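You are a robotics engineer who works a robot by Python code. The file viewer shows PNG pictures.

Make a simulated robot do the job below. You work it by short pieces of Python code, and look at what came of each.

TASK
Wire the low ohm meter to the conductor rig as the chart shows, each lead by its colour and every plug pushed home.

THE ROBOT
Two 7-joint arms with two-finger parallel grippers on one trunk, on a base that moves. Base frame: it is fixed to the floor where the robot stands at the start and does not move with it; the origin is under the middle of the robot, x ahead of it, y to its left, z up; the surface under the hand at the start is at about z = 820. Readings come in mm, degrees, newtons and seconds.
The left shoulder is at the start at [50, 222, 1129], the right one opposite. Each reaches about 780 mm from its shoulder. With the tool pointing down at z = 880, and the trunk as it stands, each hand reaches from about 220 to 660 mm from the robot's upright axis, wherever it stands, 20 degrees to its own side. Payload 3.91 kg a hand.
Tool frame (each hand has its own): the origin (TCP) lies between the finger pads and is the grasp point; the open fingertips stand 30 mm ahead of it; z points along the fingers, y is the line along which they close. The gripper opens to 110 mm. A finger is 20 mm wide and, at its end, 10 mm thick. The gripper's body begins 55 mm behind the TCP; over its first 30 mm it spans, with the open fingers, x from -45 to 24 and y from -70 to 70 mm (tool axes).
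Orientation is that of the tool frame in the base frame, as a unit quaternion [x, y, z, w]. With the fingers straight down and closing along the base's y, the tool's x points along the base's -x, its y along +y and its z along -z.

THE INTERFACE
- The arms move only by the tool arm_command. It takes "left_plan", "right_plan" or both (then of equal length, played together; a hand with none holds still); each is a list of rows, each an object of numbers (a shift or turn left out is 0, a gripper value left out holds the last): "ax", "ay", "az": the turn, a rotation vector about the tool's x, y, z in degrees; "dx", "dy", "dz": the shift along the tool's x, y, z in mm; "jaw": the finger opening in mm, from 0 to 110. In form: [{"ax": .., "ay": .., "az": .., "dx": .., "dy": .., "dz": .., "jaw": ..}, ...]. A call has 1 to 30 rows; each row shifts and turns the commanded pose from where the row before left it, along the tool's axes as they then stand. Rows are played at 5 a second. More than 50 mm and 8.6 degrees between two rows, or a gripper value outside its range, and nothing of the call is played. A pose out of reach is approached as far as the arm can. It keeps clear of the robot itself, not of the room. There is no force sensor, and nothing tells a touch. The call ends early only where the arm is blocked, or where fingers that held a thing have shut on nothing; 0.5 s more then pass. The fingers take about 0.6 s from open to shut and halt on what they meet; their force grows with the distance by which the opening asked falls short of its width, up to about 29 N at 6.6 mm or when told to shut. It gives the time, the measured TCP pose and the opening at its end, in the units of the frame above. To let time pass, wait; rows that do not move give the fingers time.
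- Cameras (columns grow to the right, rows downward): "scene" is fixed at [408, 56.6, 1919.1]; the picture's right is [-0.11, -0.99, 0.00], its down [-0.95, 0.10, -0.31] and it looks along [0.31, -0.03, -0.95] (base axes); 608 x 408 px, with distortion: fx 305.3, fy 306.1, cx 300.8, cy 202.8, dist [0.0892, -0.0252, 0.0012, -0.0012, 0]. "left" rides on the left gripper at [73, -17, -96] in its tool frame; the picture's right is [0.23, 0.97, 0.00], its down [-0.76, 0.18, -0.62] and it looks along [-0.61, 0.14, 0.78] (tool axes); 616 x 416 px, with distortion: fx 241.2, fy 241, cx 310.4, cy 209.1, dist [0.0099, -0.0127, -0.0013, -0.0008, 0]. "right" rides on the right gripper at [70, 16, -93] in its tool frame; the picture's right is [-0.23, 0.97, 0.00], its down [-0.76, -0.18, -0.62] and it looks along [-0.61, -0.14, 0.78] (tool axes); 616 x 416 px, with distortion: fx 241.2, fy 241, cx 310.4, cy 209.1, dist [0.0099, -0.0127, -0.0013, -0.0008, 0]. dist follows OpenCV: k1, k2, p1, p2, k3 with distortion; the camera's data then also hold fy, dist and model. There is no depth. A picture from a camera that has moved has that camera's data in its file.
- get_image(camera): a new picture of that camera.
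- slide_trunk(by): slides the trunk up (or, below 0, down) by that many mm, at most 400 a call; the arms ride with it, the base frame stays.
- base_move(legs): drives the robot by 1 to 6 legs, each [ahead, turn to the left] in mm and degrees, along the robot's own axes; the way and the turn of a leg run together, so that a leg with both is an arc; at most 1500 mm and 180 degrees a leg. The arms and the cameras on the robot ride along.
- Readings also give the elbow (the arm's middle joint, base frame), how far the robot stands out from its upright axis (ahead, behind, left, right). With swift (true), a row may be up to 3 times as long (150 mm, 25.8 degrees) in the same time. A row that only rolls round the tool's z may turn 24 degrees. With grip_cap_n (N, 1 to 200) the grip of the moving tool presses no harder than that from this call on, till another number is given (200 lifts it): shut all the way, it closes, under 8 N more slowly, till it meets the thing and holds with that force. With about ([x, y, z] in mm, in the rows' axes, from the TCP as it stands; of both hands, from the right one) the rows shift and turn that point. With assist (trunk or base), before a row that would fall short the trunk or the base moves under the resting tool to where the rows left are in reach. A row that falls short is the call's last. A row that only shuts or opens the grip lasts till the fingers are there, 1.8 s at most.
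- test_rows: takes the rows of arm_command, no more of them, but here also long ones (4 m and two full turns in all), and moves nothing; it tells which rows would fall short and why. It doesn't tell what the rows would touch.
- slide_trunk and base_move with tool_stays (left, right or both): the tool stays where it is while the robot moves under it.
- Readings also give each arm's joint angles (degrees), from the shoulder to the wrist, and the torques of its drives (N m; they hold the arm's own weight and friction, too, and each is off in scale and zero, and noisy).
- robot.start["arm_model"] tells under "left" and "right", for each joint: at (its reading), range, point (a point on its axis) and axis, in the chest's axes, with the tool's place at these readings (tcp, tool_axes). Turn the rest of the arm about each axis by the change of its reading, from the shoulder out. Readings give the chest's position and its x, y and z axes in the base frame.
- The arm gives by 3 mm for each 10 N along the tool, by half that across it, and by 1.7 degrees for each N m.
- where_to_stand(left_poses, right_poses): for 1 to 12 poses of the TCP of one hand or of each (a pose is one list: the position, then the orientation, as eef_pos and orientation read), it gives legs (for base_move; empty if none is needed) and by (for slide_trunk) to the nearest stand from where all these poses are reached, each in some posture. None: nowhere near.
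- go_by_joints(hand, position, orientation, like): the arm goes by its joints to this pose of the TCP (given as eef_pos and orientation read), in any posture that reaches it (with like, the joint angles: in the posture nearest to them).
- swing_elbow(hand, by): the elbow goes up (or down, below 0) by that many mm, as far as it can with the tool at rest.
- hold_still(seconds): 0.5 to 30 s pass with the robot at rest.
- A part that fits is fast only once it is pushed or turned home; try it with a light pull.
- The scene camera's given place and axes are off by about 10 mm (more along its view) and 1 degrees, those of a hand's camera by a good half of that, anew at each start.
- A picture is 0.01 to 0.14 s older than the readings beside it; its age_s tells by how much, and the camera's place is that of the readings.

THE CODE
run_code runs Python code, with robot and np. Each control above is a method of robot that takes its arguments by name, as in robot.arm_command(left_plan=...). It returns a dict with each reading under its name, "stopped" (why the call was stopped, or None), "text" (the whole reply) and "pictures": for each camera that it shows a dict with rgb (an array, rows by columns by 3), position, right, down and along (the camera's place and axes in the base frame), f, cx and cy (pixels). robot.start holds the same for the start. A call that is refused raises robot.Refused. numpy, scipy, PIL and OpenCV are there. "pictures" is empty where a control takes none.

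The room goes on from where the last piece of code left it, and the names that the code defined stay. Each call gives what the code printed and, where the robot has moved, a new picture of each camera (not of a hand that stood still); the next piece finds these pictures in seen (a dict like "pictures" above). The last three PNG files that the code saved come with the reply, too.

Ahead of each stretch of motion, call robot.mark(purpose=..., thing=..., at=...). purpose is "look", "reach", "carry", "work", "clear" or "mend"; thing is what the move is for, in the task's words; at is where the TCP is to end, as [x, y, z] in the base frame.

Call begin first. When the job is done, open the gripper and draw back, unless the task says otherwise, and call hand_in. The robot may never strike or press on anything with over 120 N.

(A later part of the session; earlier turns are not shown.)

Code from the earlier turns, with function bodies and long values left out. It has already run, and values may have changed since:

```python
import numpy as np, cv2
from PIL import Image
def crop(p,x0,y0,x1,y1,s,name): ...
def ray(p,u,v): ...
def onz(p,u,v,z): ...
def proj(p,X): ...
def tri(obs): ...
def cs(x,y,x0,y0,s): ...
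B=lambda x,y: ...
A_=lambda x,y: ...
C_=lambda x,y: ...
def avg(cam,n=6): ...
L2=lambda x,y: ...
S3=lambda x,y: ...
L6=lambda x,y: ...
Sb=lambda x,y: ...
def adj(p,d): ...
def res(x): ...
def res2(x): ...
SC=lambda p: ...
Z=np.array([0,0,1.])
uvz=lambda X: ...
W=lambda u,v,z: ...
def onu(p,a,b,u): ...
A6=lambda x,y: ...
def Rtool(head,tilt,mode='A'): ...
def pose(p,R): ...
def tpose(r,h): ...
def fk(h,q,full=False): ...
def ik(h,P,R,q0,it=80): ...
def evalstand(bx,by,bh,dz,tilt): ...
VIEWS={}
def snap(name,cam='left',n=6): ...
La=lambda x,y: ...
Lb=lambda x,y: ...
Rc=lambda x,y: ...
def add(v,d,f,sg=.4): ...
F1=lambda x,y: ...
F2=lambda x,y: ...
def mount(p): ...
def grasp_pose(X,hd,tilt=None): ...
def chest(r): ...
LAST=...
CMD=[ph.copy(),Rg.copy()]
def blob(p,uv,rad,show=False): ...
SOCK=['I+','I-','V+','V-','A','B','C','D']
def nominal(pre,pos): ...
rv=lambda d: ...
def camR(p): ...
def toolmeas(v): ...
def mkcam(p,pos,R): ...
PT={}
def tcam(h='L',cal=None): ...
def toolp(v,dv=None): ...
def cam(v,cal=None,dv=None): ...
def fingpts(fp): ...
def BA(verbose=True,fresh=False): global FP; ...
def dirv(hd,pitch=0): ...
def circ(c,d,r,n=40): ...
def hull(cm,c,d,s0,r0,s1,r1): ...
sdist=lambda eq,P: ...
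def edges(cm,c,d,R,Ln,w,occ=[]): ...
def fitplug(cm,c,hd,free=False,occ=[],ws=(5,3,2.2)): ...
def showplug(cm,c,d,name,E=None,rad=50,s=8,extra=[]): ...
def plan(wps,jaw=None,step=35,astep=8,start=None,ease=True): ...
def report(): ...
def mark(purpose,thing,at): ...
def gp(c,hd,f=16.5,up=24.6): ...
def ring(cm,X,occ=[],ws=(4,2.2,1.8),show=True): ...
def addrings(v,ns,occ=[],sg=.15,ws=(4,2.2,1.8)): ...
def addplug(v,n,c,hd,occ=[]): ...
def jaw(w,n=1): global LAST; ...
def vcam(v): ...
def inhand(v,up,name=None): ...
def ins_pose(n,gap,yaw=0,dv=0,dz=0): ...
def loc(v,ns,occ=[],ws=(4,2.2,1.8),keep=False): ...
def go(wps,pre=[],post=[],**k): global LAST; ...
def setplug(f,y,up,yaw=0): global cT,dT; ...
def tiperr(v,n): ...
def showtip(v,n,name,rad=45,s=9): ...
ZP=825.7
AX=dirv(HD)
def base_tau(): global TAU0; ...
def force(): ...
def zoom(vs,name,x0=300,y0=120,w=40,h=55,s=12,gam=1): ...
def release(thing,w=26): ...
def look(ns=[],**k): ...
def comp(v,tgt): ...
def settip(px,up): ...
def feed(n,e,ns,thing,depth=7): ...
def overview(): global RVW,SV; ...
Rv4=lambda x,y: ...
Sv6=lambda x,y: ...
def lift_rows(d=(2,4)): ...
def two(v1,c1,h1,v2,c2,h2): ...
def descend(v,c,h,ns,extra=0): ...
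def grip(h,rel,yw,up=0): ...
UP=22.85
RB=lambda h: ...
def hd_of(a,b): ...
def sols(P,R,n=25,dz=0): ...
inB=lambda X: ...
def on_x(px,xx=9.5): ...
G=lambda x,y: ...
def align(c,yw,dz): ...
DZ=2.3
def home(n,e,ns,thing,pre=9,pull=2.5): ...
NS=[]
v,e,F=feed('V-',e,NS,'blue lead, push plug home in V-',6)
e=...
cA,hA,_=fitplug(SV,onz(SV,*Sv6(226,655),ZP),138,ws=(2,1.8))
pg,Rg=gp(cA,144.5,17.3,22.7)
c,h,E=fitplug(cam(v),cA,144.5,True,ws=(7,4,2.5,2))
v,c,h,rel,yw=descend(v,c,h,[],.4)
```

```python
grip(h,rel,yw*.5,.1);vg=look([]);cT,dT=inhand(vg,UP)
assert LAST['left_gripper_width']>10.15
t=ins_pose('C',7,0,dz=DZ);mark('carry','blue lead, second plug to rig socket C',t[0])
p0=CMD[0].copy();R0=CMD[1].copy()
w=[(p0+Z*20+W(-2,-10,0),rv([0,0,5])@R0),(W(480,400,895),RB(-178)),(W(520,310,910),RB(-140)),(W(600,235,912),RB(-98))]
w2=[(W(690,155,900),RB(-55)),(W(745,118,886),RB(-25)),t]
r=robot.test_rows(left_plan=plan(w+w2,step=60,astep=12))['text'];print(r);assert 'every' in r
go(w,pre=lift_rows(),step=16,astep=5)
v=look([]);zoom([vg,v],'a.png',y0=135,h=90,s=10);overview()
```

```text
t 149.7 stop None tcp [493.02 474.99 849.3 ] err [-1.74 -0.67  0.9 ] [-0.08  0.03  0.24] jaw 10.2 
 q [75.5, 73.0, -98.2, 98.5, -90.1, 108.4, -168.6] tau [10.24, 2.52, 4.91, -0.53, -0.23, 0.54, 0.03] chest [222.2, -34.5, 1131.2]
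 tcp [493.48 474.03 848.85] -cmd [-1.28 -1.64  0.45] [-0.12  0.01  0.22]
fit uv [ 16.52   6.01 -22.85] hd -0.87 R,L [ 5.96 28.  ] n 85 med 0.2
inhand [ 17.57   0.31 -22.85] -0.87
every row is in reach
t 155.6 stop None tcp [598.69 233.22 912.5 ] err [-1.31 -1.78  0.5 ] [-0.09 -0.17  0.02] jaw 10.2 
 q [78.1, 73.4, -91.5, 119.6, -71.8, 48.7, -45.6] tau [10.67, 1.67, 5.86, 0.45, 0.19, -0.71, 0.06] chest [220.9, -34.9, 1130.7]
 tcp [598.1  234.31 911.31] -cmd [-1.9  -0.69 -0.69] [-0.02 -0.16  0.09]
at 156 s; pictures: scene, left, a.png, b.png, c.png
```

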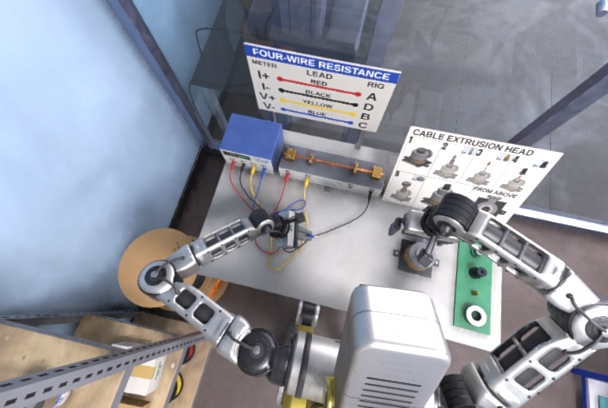

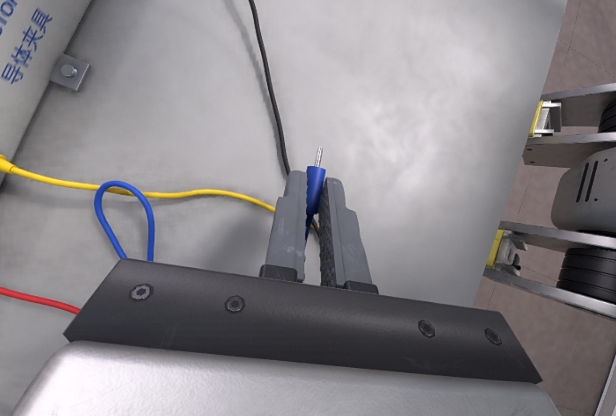

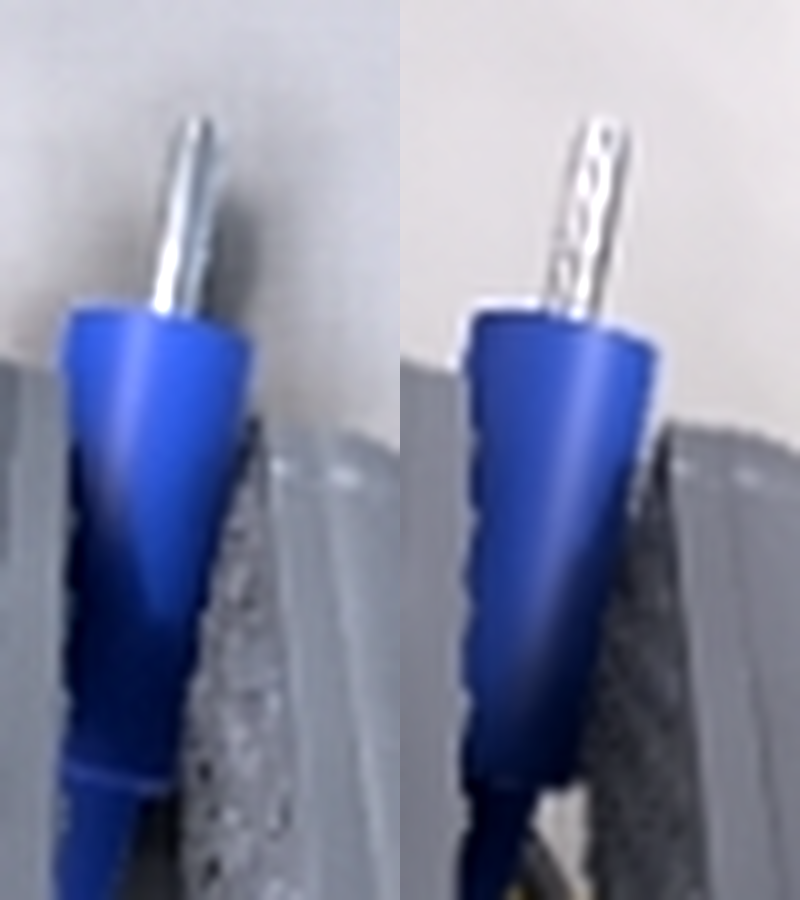

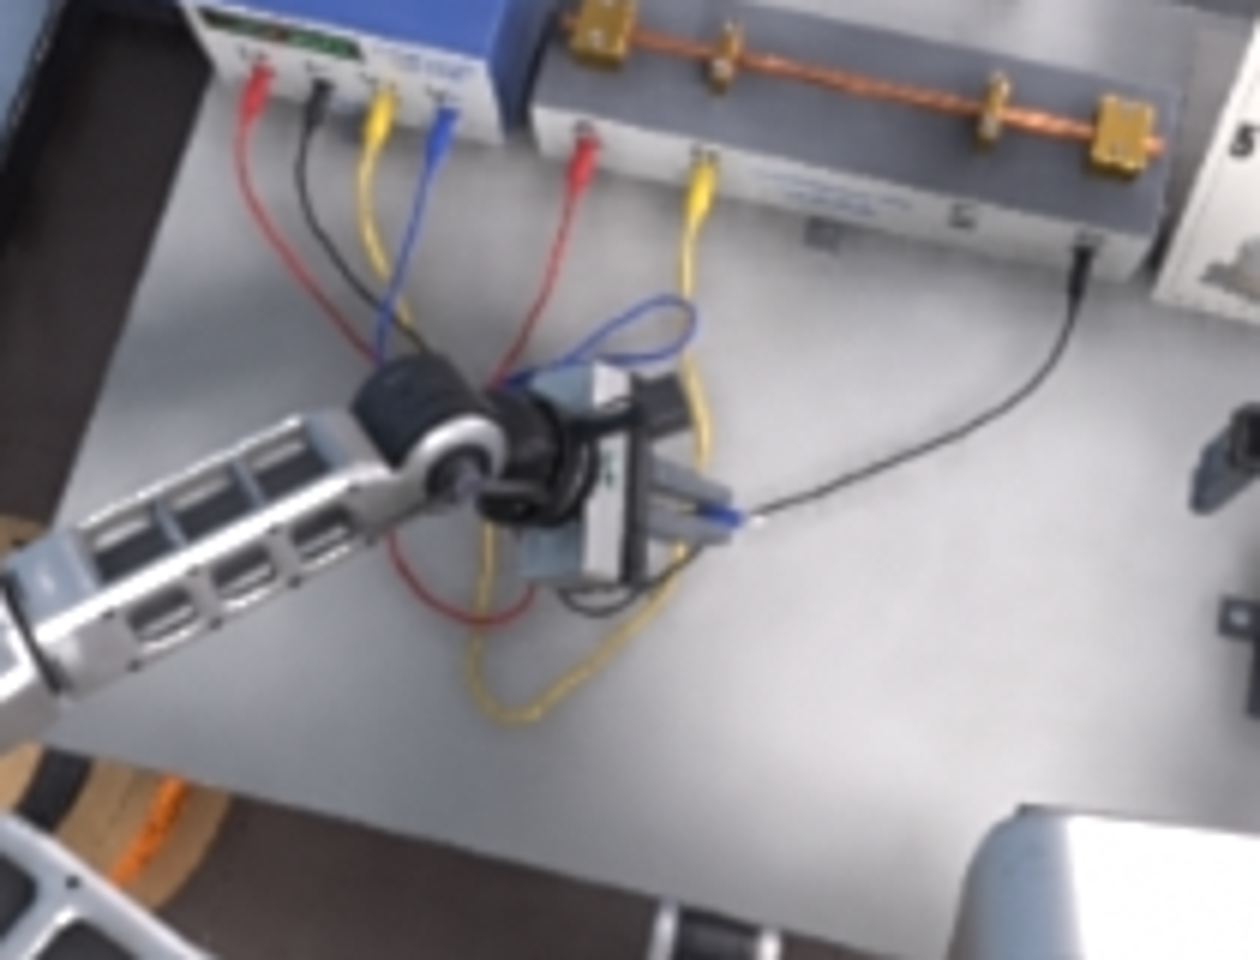

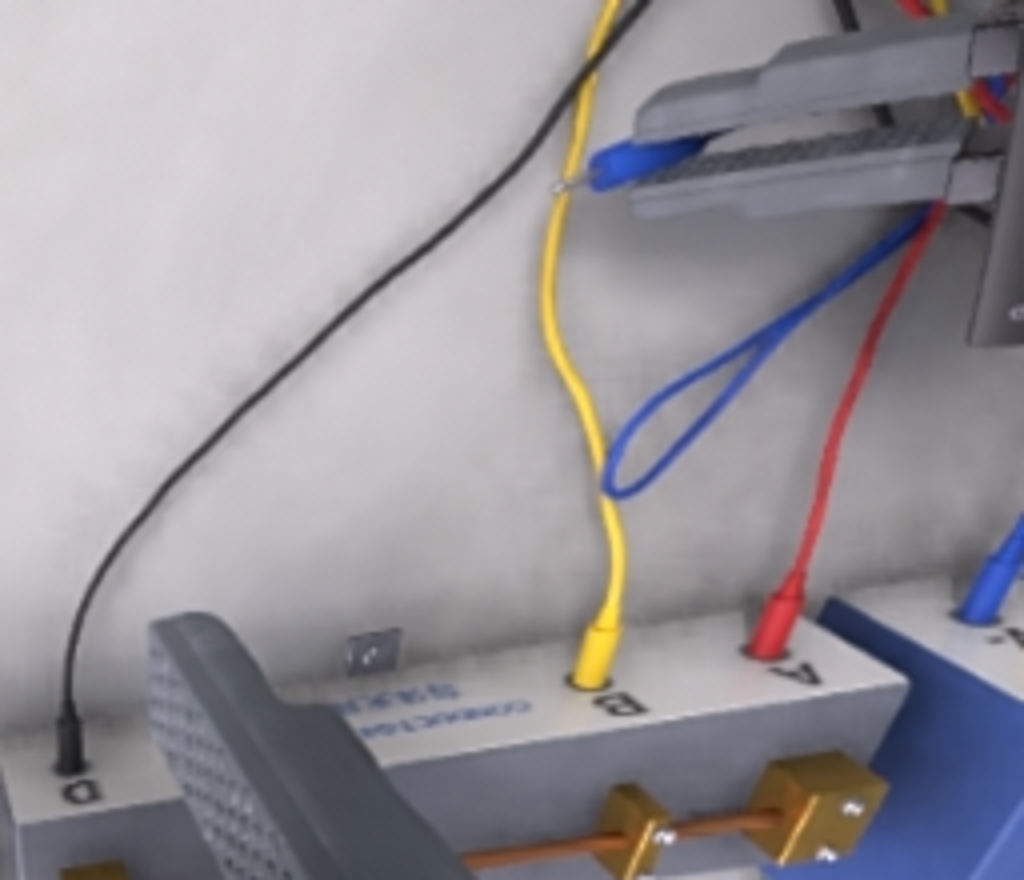

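```python
yw=settip((320.2,145.9),UP)
go([(W(690,155,900),RB(-58))],step=12,astep=5)
v=look(['C']);zoom([vg,v],'a.png',y0=135,h=90,s=10);overview()
```

```text
tip [ 45.68  -0.06 -22.85] yaw -0.5399616953084837
t 158.3 stop None tcp [688.12 153.49 899.4 ] err [-1.88 -1.51 -0.6 ] [ 0.02 -0.05  0.25] jaw 10.2 
 q [79.1, 50.7, -94.4, 117.3, -126.1, 47.9, 38.7] tau [14.6, -0.11, 6.54, 0.3, -0.23, -0.76, 0.01] chest [220.9, -34.9, 1130.4]
  C [-0.62 -1.97  9.13] 90 0.06
 L76 dv [ 0.84 -0.15  0.57 -0.03 -0.05  0.03] chi2 2.4
 tcp [688.51 153.51 898.34] -cmd [-1.49 -1.49 -1.66] [ 0.06 -0.12  0.28]
at 159 s; pictures: scene, left, a.png, b.png, c.png
```

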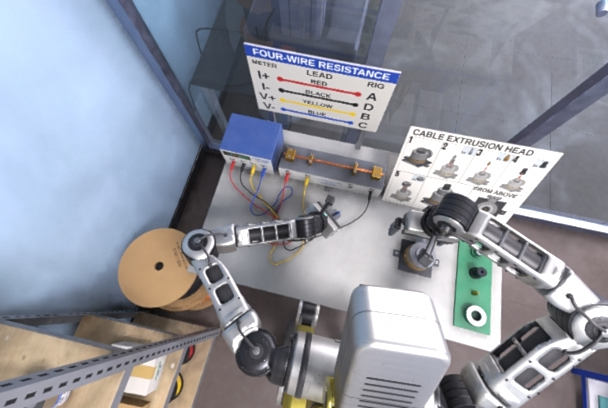

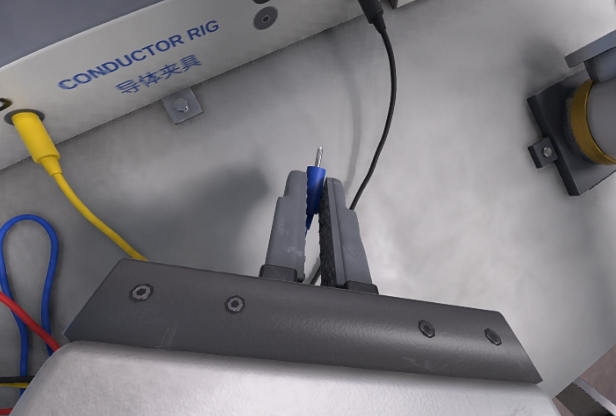

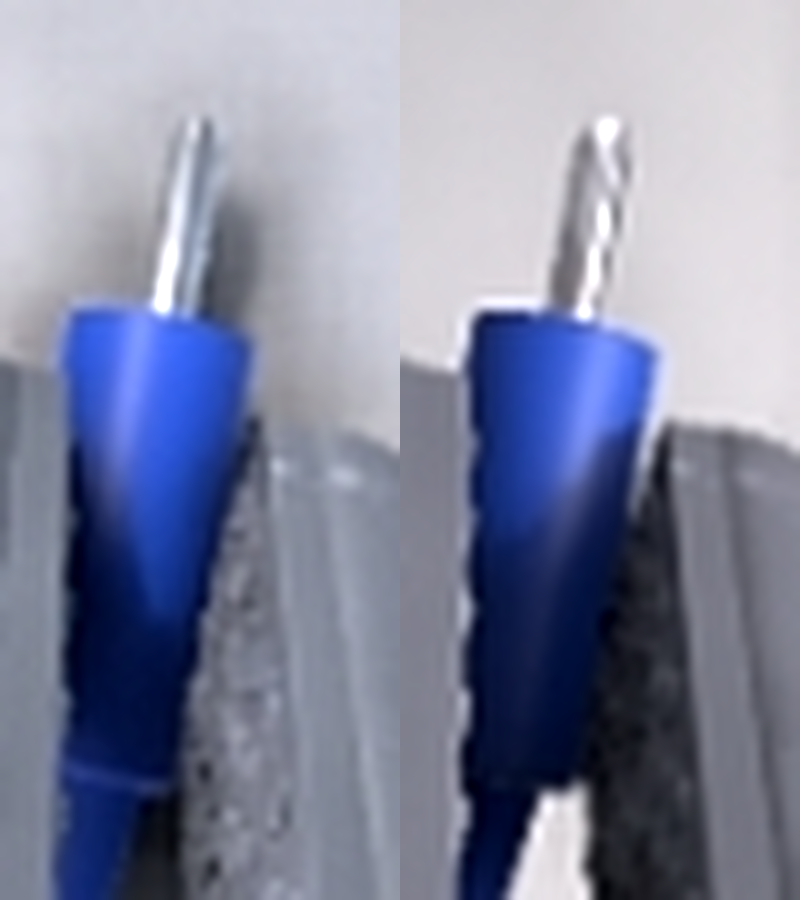

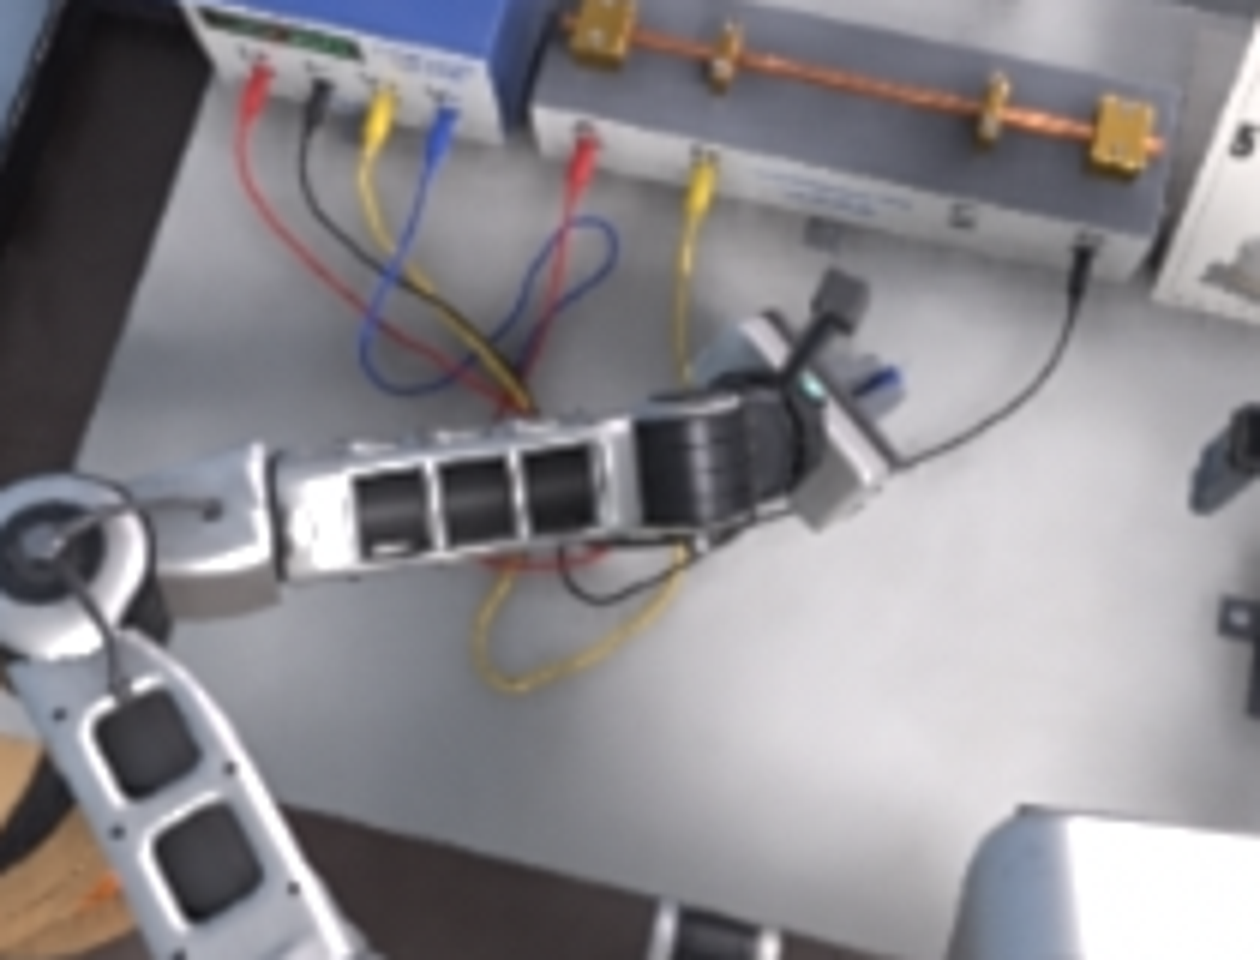

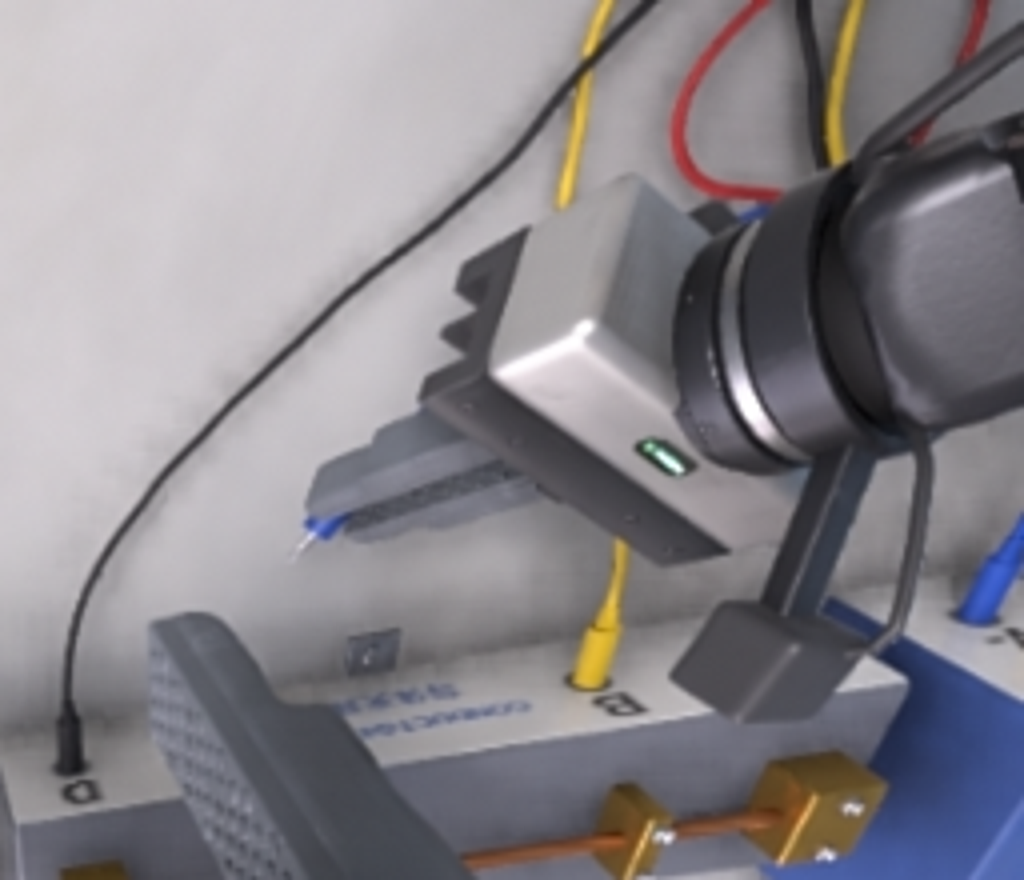

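```python
yw=settip((320.3,145.9),UP);t=comp(v,ins_pose('C',7,-yw,dz=DZ))
go([(W(745,118,887),RB(-26)),t],step=11,astep=4.5)
v=look(['C']);e=tiperr(v,'C');showtip(v,'C','a.png',55,8);overview();zoom([vg,v],'c.png',y0=120,h=100,s=10)
```

```text
tip [ 45.7   -0.12 -22.85] yaw -0.646494536137
t 161.2 stop None tcp [767.83 112.72 884.5 ] err [-0.87 -1.09 -0.01] [0.04 0.03 0.03] jaw 10.2 
 q [74.6, 25.3, -89.3, 96.5, -143.4, 74.5, 77.7] tau [19.52, -1.12, 6.56, 0.49, -0.47, -0.3, 0.01] chest [220.8, -34.9, 1130.4]
  C [-0.4  -1.34  9.07] 90 0.07
 L77 dv [ 0.47  0.08  0.12 -0.   -0.01  0.01] chi2 0.5
 tcp [767.39 112.65 884.04] -cmd [-1.32 -1.16 -0.47] [ 0.07 -0.01  0.06]
tip-socket [-6.87  0.15  3.41] dir [-0.49 -0.11]
a.png origin 258 125 scale 8
at 162 s; pictures: scene, left, a.png, b.png, c.png
```

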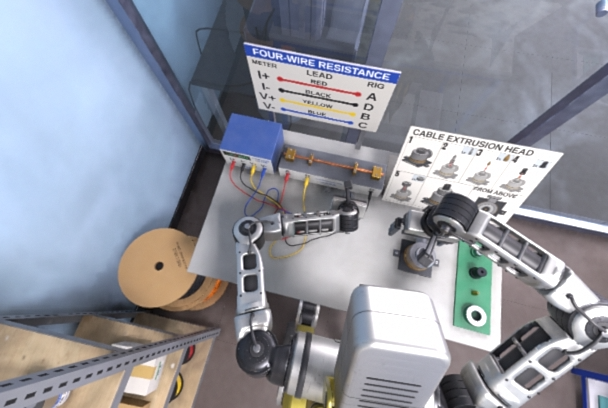

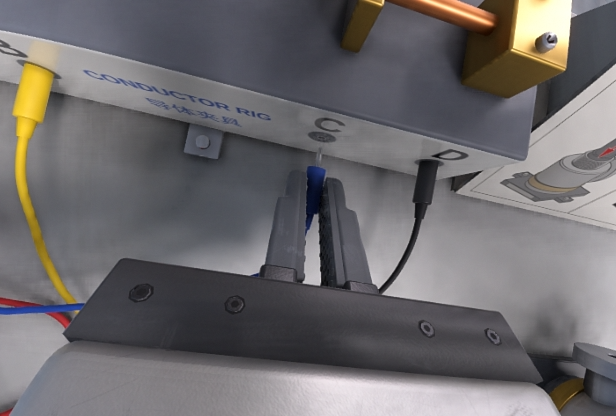

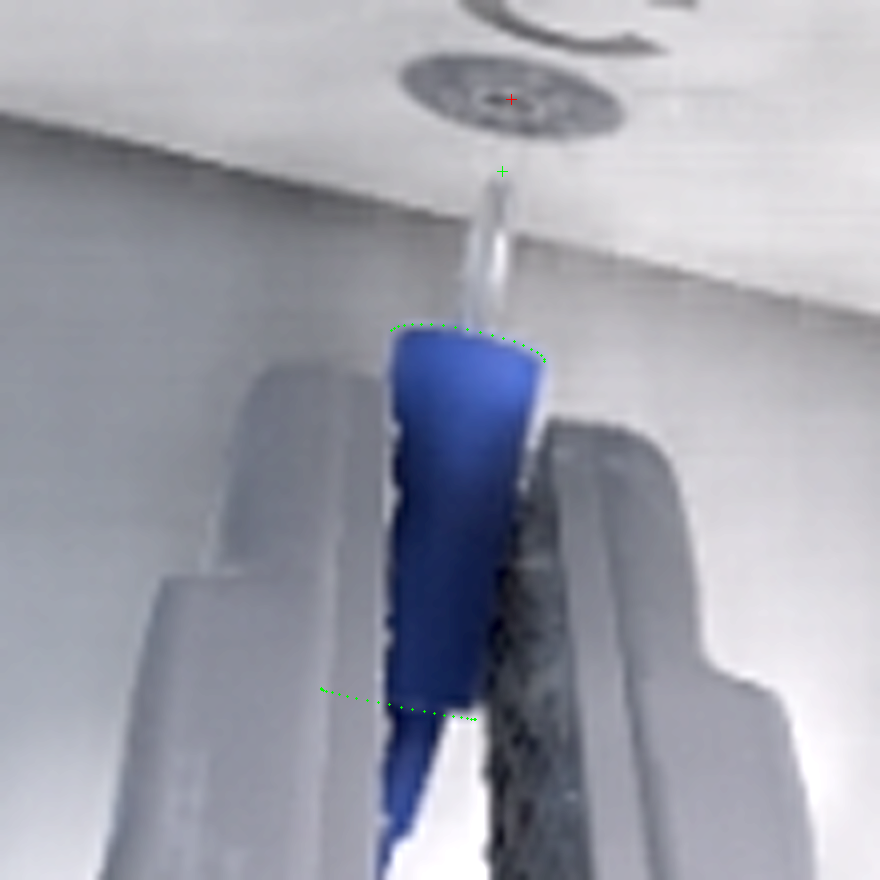

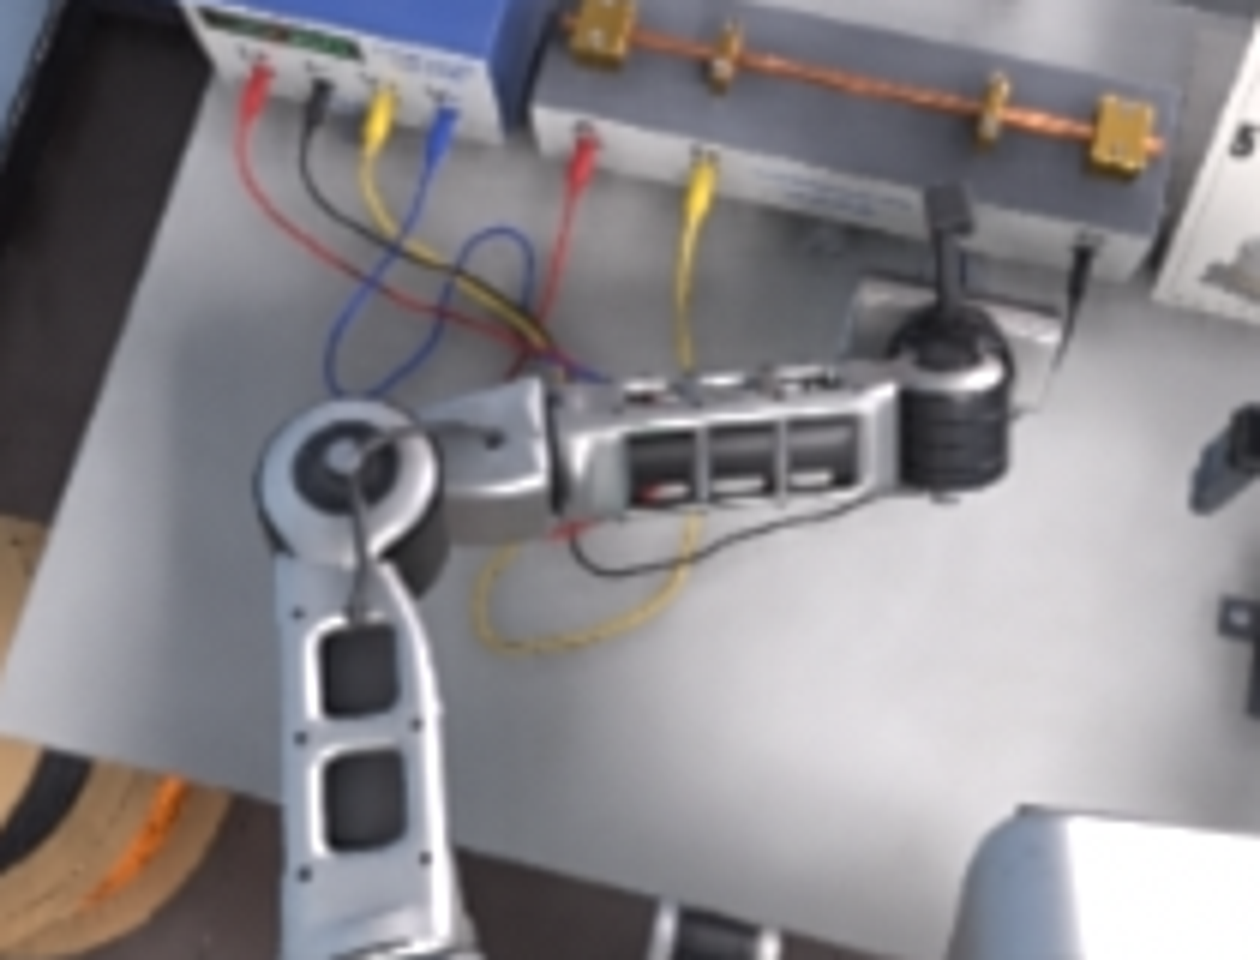

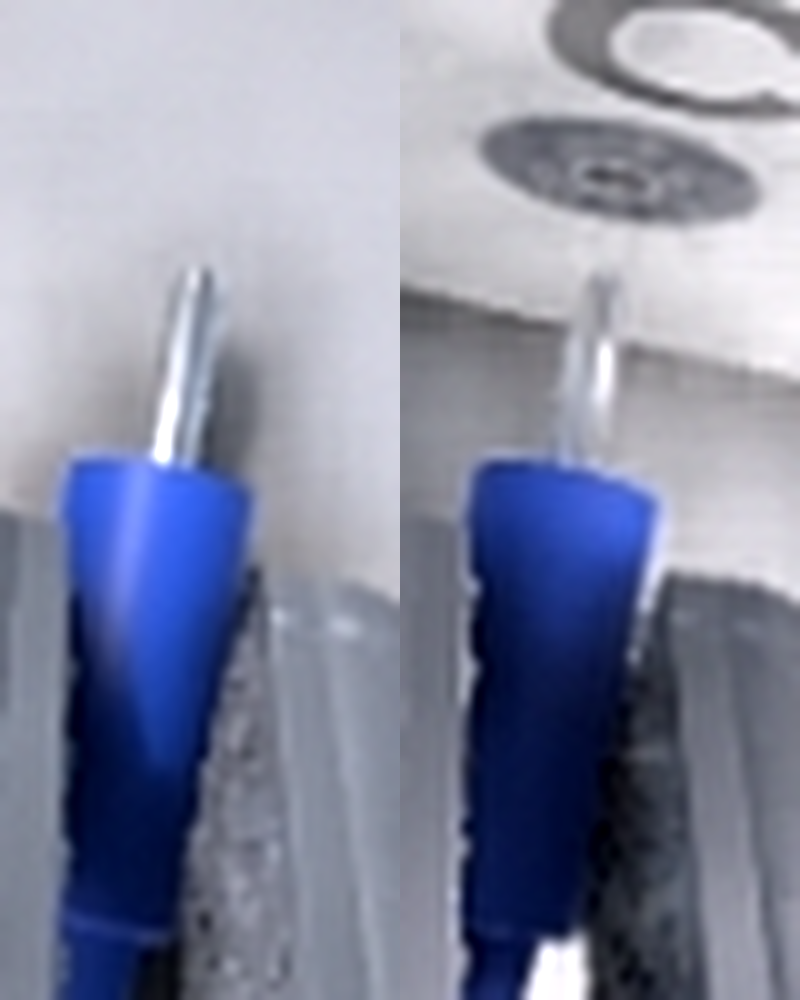

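```python
NS=[];DZ=2.4
v,e,F=feed('C',e,NS,'blue lead, push plug home in C',6)
if e[0]>2.6 and F[0]<8:
    v,e=home('C',e,NS,'blue lead, light pull on plug in C',10.5,4);overview()
```

```text
t 163.1 stop None tcp [779.42 111.95 883.6 ] err [-2.17 -1.64  0.1 ] [0.01 0.18 0.04] jaw 10.2 
 q [74.7, 24.4, -89.0, 93.5, -142.8, 73.0, 76.1] tau [20.59, -0.92, 6.88, 0.08, -0.69, -0.74, -0.01] chest [220.5, -34.7, 1130.5]
 push N [ 2.7 -1.2 -0.5]
 tcp [778.93 111.96 883.67] -cmd [-2.65 -1.64  0.17] [0.02 0.18 0.08]
tip-socket [ 4.59 -0.54  2.89] dir [-0.47 -0.3 ]
a.png origin 263 130 scale 8
t 164.6 stop None tcp [789.4  112.75 884.6 ] err [-11.79  -0.76   1.1 ] [ 0.25  1.21 -0.05] jaw 10.2 
 q [75.0, 23.0, -88.5, 89.5, -140.6, 71.8, 73.3] tau [27.27, 0.26, 8.95, -2.96, -2.79, -2.69, -0.01] chest [219.1, -33.8, 1130.5]
 push N [19.5 -5.4 -1.2]
 tcp [789.27 112.49 883.5 ] -cmd [-11.92  -1.01  -0.  ] [ 0.29  1.26 -0.03]
tip-socket [14.49  0.02  1.86] dir [-0.57 -1.38]
t 165.6 stop None tcp [787.69 113.43 882.7 ] err [ 1.   -0.15 -0.8 ] [-0.01 -0.09 -0.11] jaw 10.2 
 q [74.5, 23.7, -88.6, 91.2, -142.7, 71.8, 74.8] tau [18.58, -0.97, 6.14, 1.47, -0.25, -0.04, 0.08] chest [222.0, -34.5, 1130.3]
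 push N [-3.1  0.8  0.9]
 tcp [787.87 112.55 881.69] -cmd [ 1.18 -1.03 -1.81] [ 0.01 -0.09 -0.05]
tip-socket [13.64 -0.06  1.12] dir [-0.6  -0.03]
at 166 s; pictures: scene, left, a.png, b.png, c.png
```

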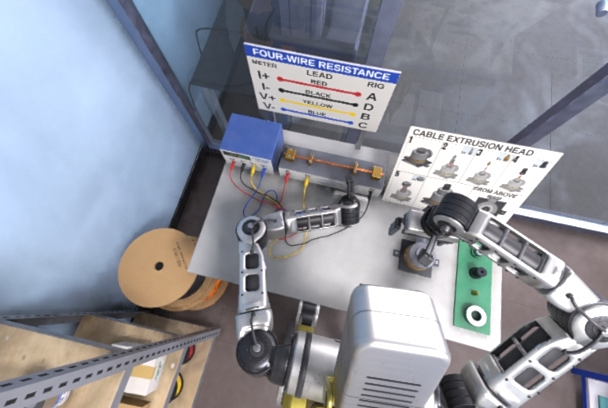

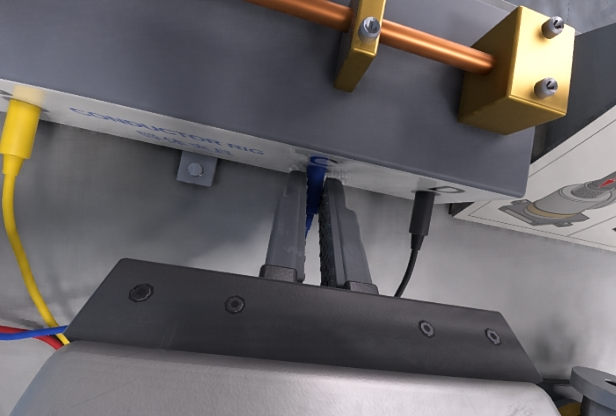

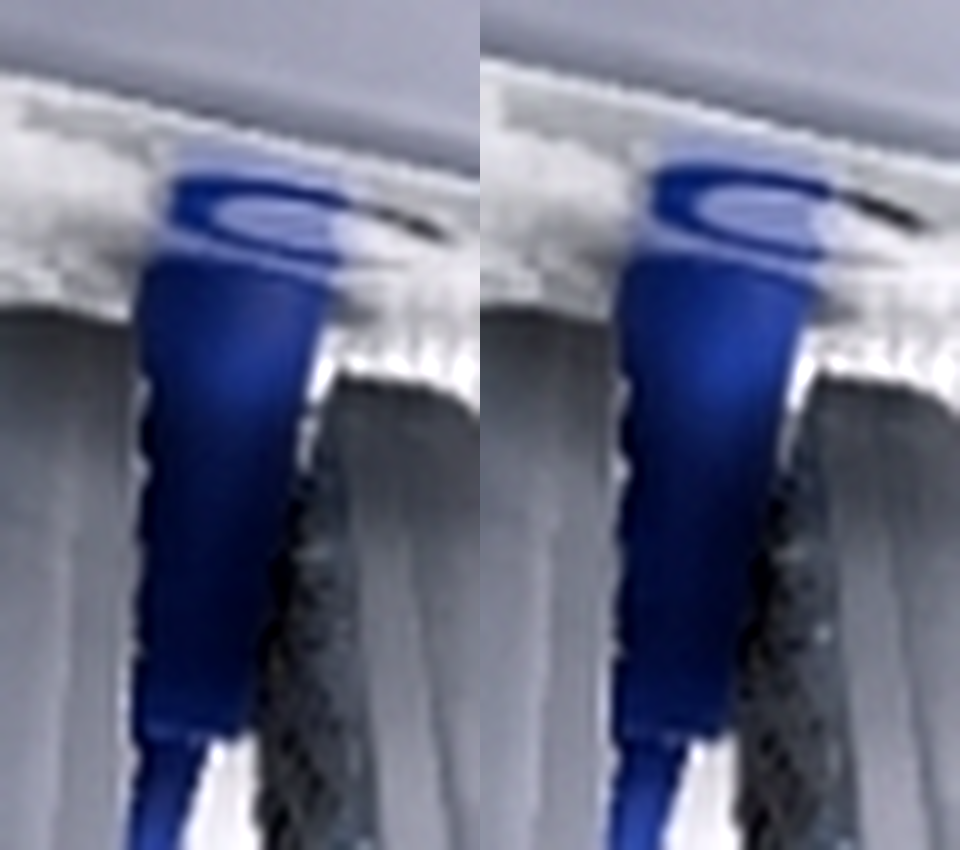

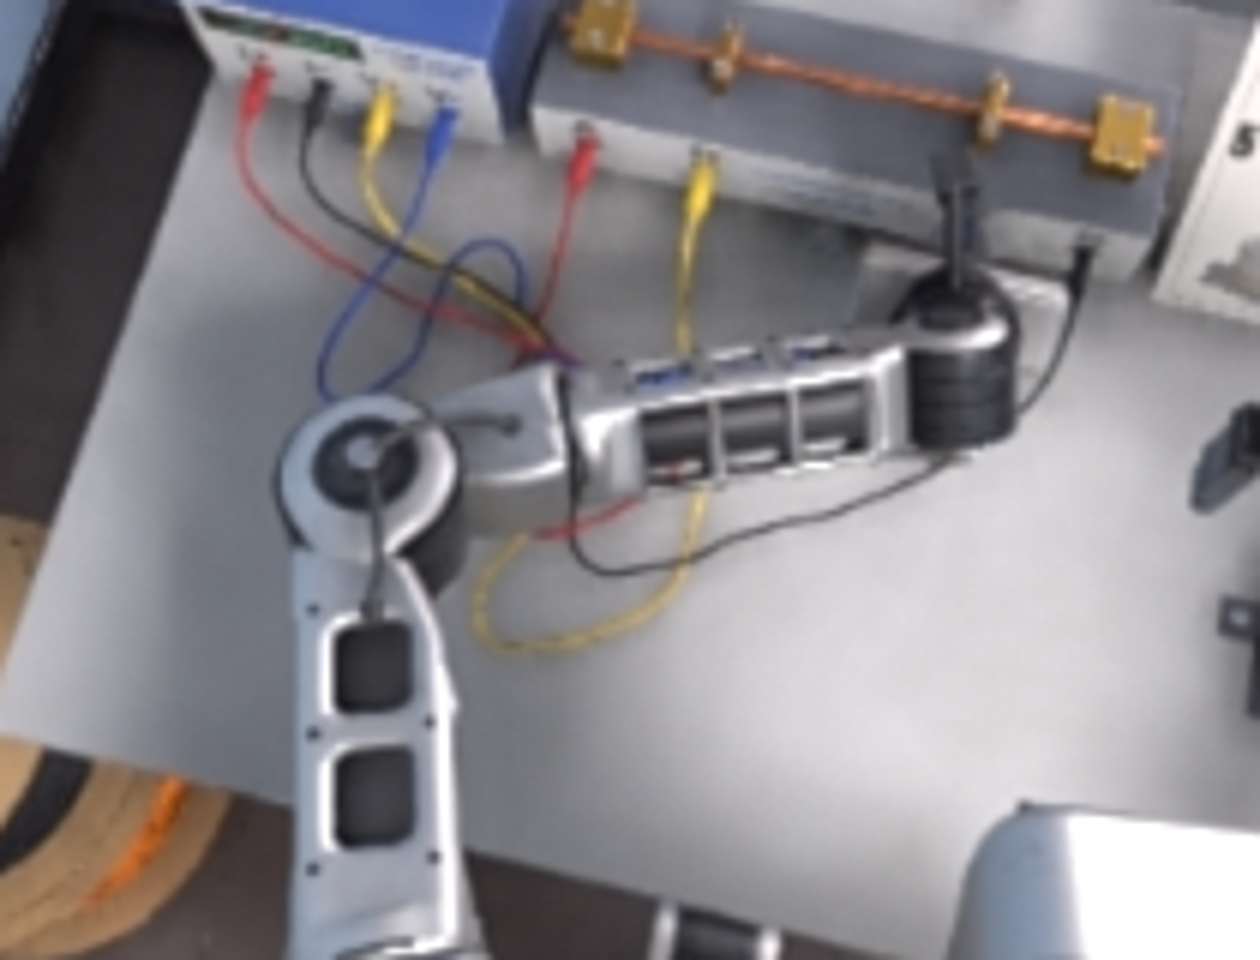

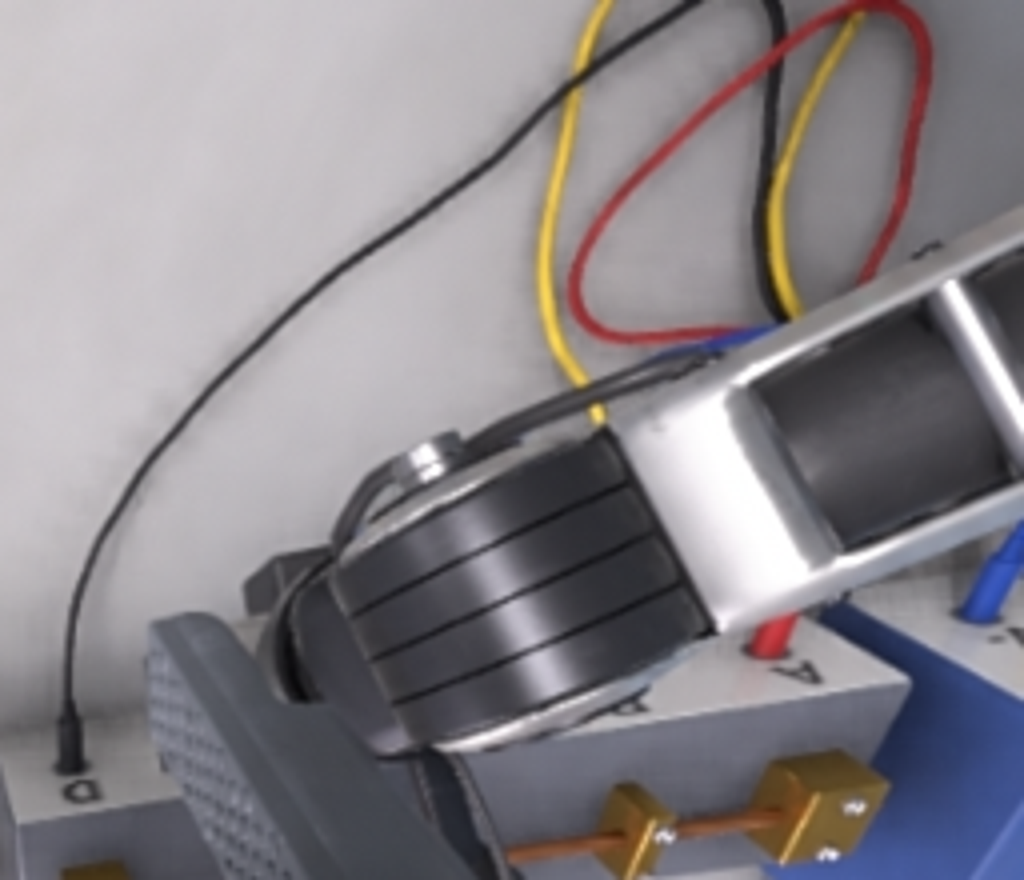

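```python
out=(W(700,285,1010),RB(-19));mark('clear','blue lead, plug in C',out[0])
w=[(CMD[0]+Z*24-AX*10,CMD[1]),(W(755,160,950),RB(-19)),out]
rows=[{'jaw':22}]+plan(w,step=28)
for r_ in rows[5:]:r_['jaw']=110
LAST=robot.arm_command(left_plan=rows);CMD[:]=out;report()
v=look([]);crop(VIEWS[v],60,30,340,190,5,'a.png');crop(VIEWS[v],290,70,616,250,4,'b.png')
crop(avg('scene',3),170,30,570,340,3,'c.png')
```

```text
t 168.4 stop None tcp [ 699.6  285.1 1010.3] err [-0.4  0.1  0.3] [ 0.24 -0.28 -0.04] jaw 109.8 
 q [84.0, 62.6, -77.7, 123.7, -123.4, 77.1, 61.3] tau [14.17, 0.86, 6.28, -0.18, -0.38, -0.26, 0.0] chest [221.4, -34.4, 1130.7]
 tcp [ 699.31  284.53 1009.6 ] -cmd [-0.69 -0.47 -0.4 ] [ 0.27 -0.18 -0.06]
at 168 s; pictures: scene, left, a.png, b.png, c.png
```

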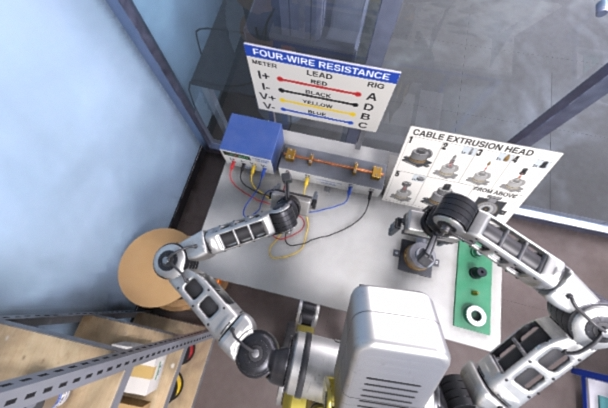

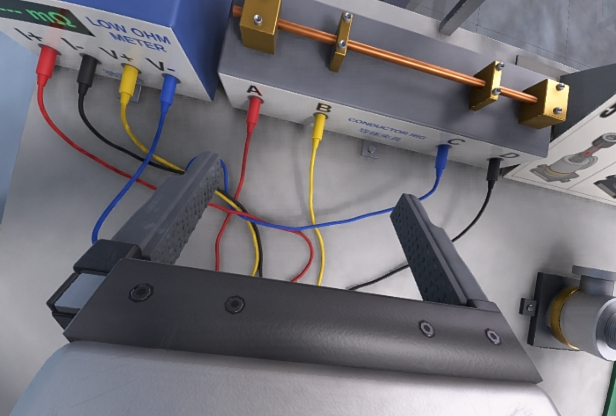

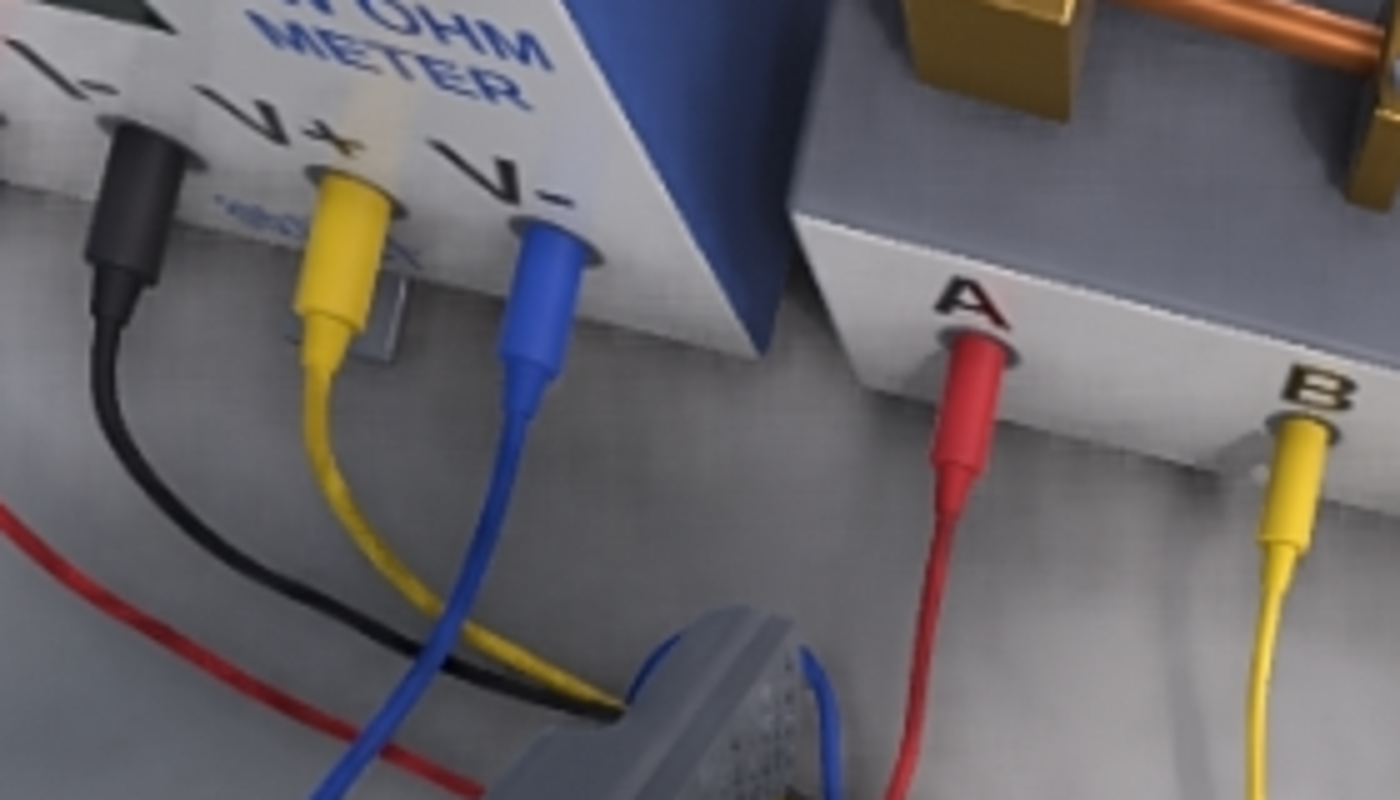

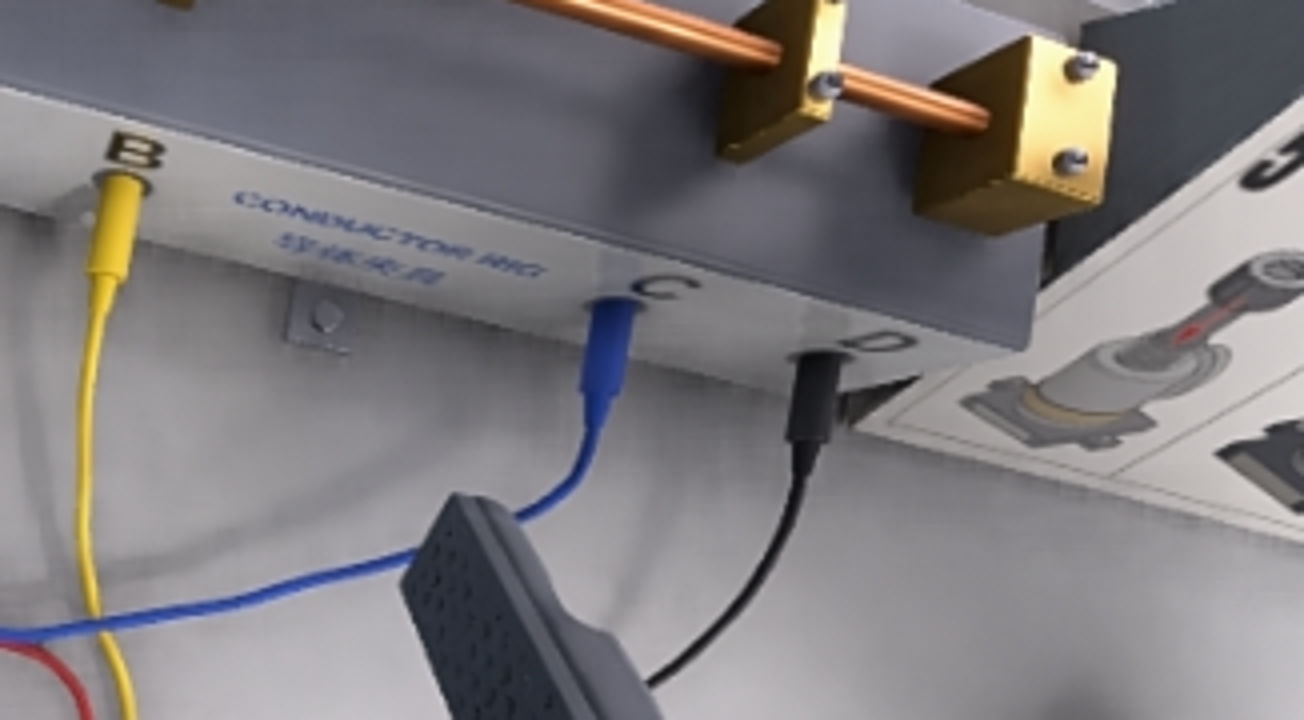

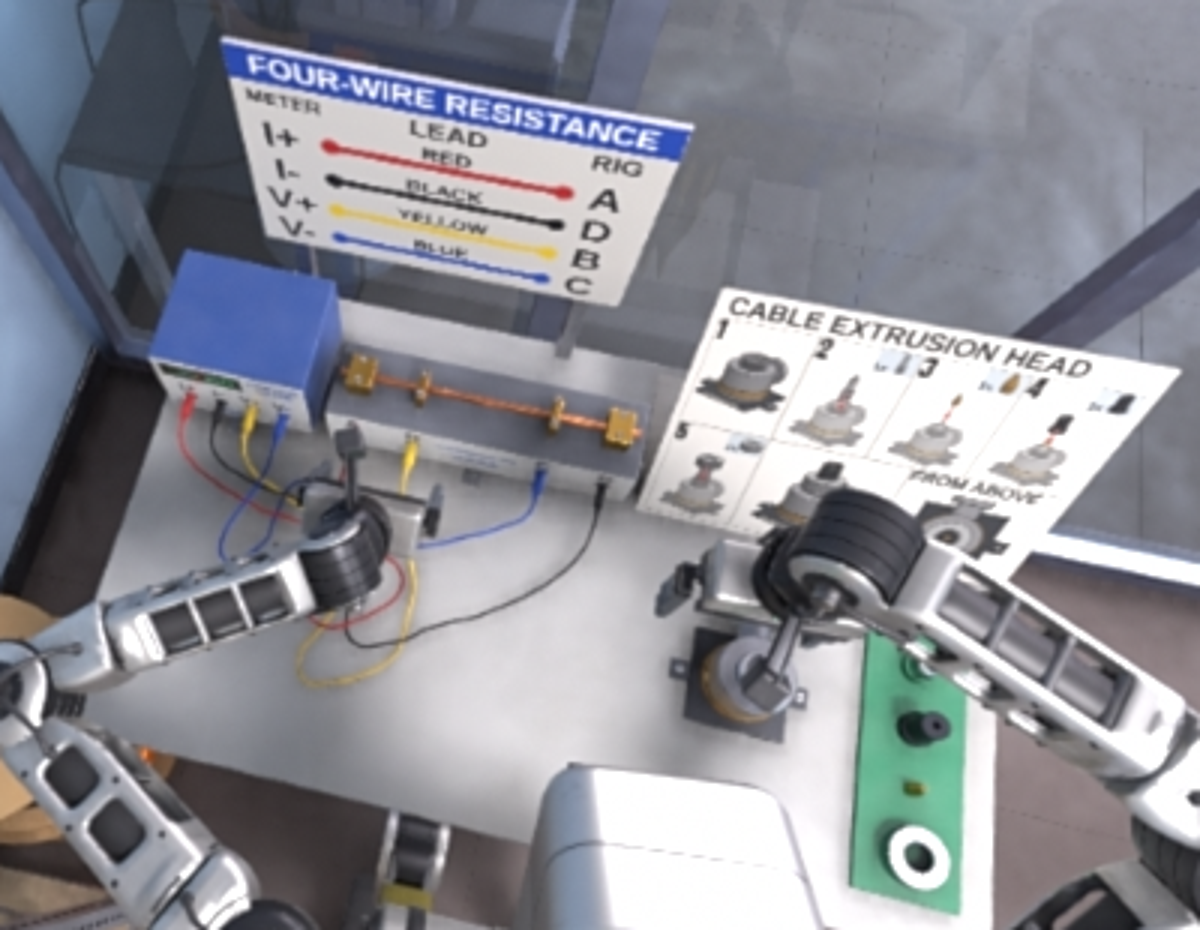

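```python
snap(v,n=10);cm=cam(v);tiles=[]
for n in SOCK:
    m=proj(cm,PT[n]-AX*10)[0];x0=int(m[0])-22;y0=int(m[1])-28;s=8
    im=cv2.resize(cm['rgb'][y0:y0+56,x0:x0+44],None,fx=s,fy=s,interpolation=cv2.INTER_CUBIC);im=(255*np.clip(im/np.percentile(im,99.5),0,1)).astype(np.uint8)
    cv2.putText(im,n,(5,435),0,1,(0,255,0),2);tiles.append(im)
Image.fromarray(np.vstack([np.hstack(tiles[:4]),np.hstack(tiles[4:])])).save('a.png')
```

```text
at 168 s; pictures: a.png
```

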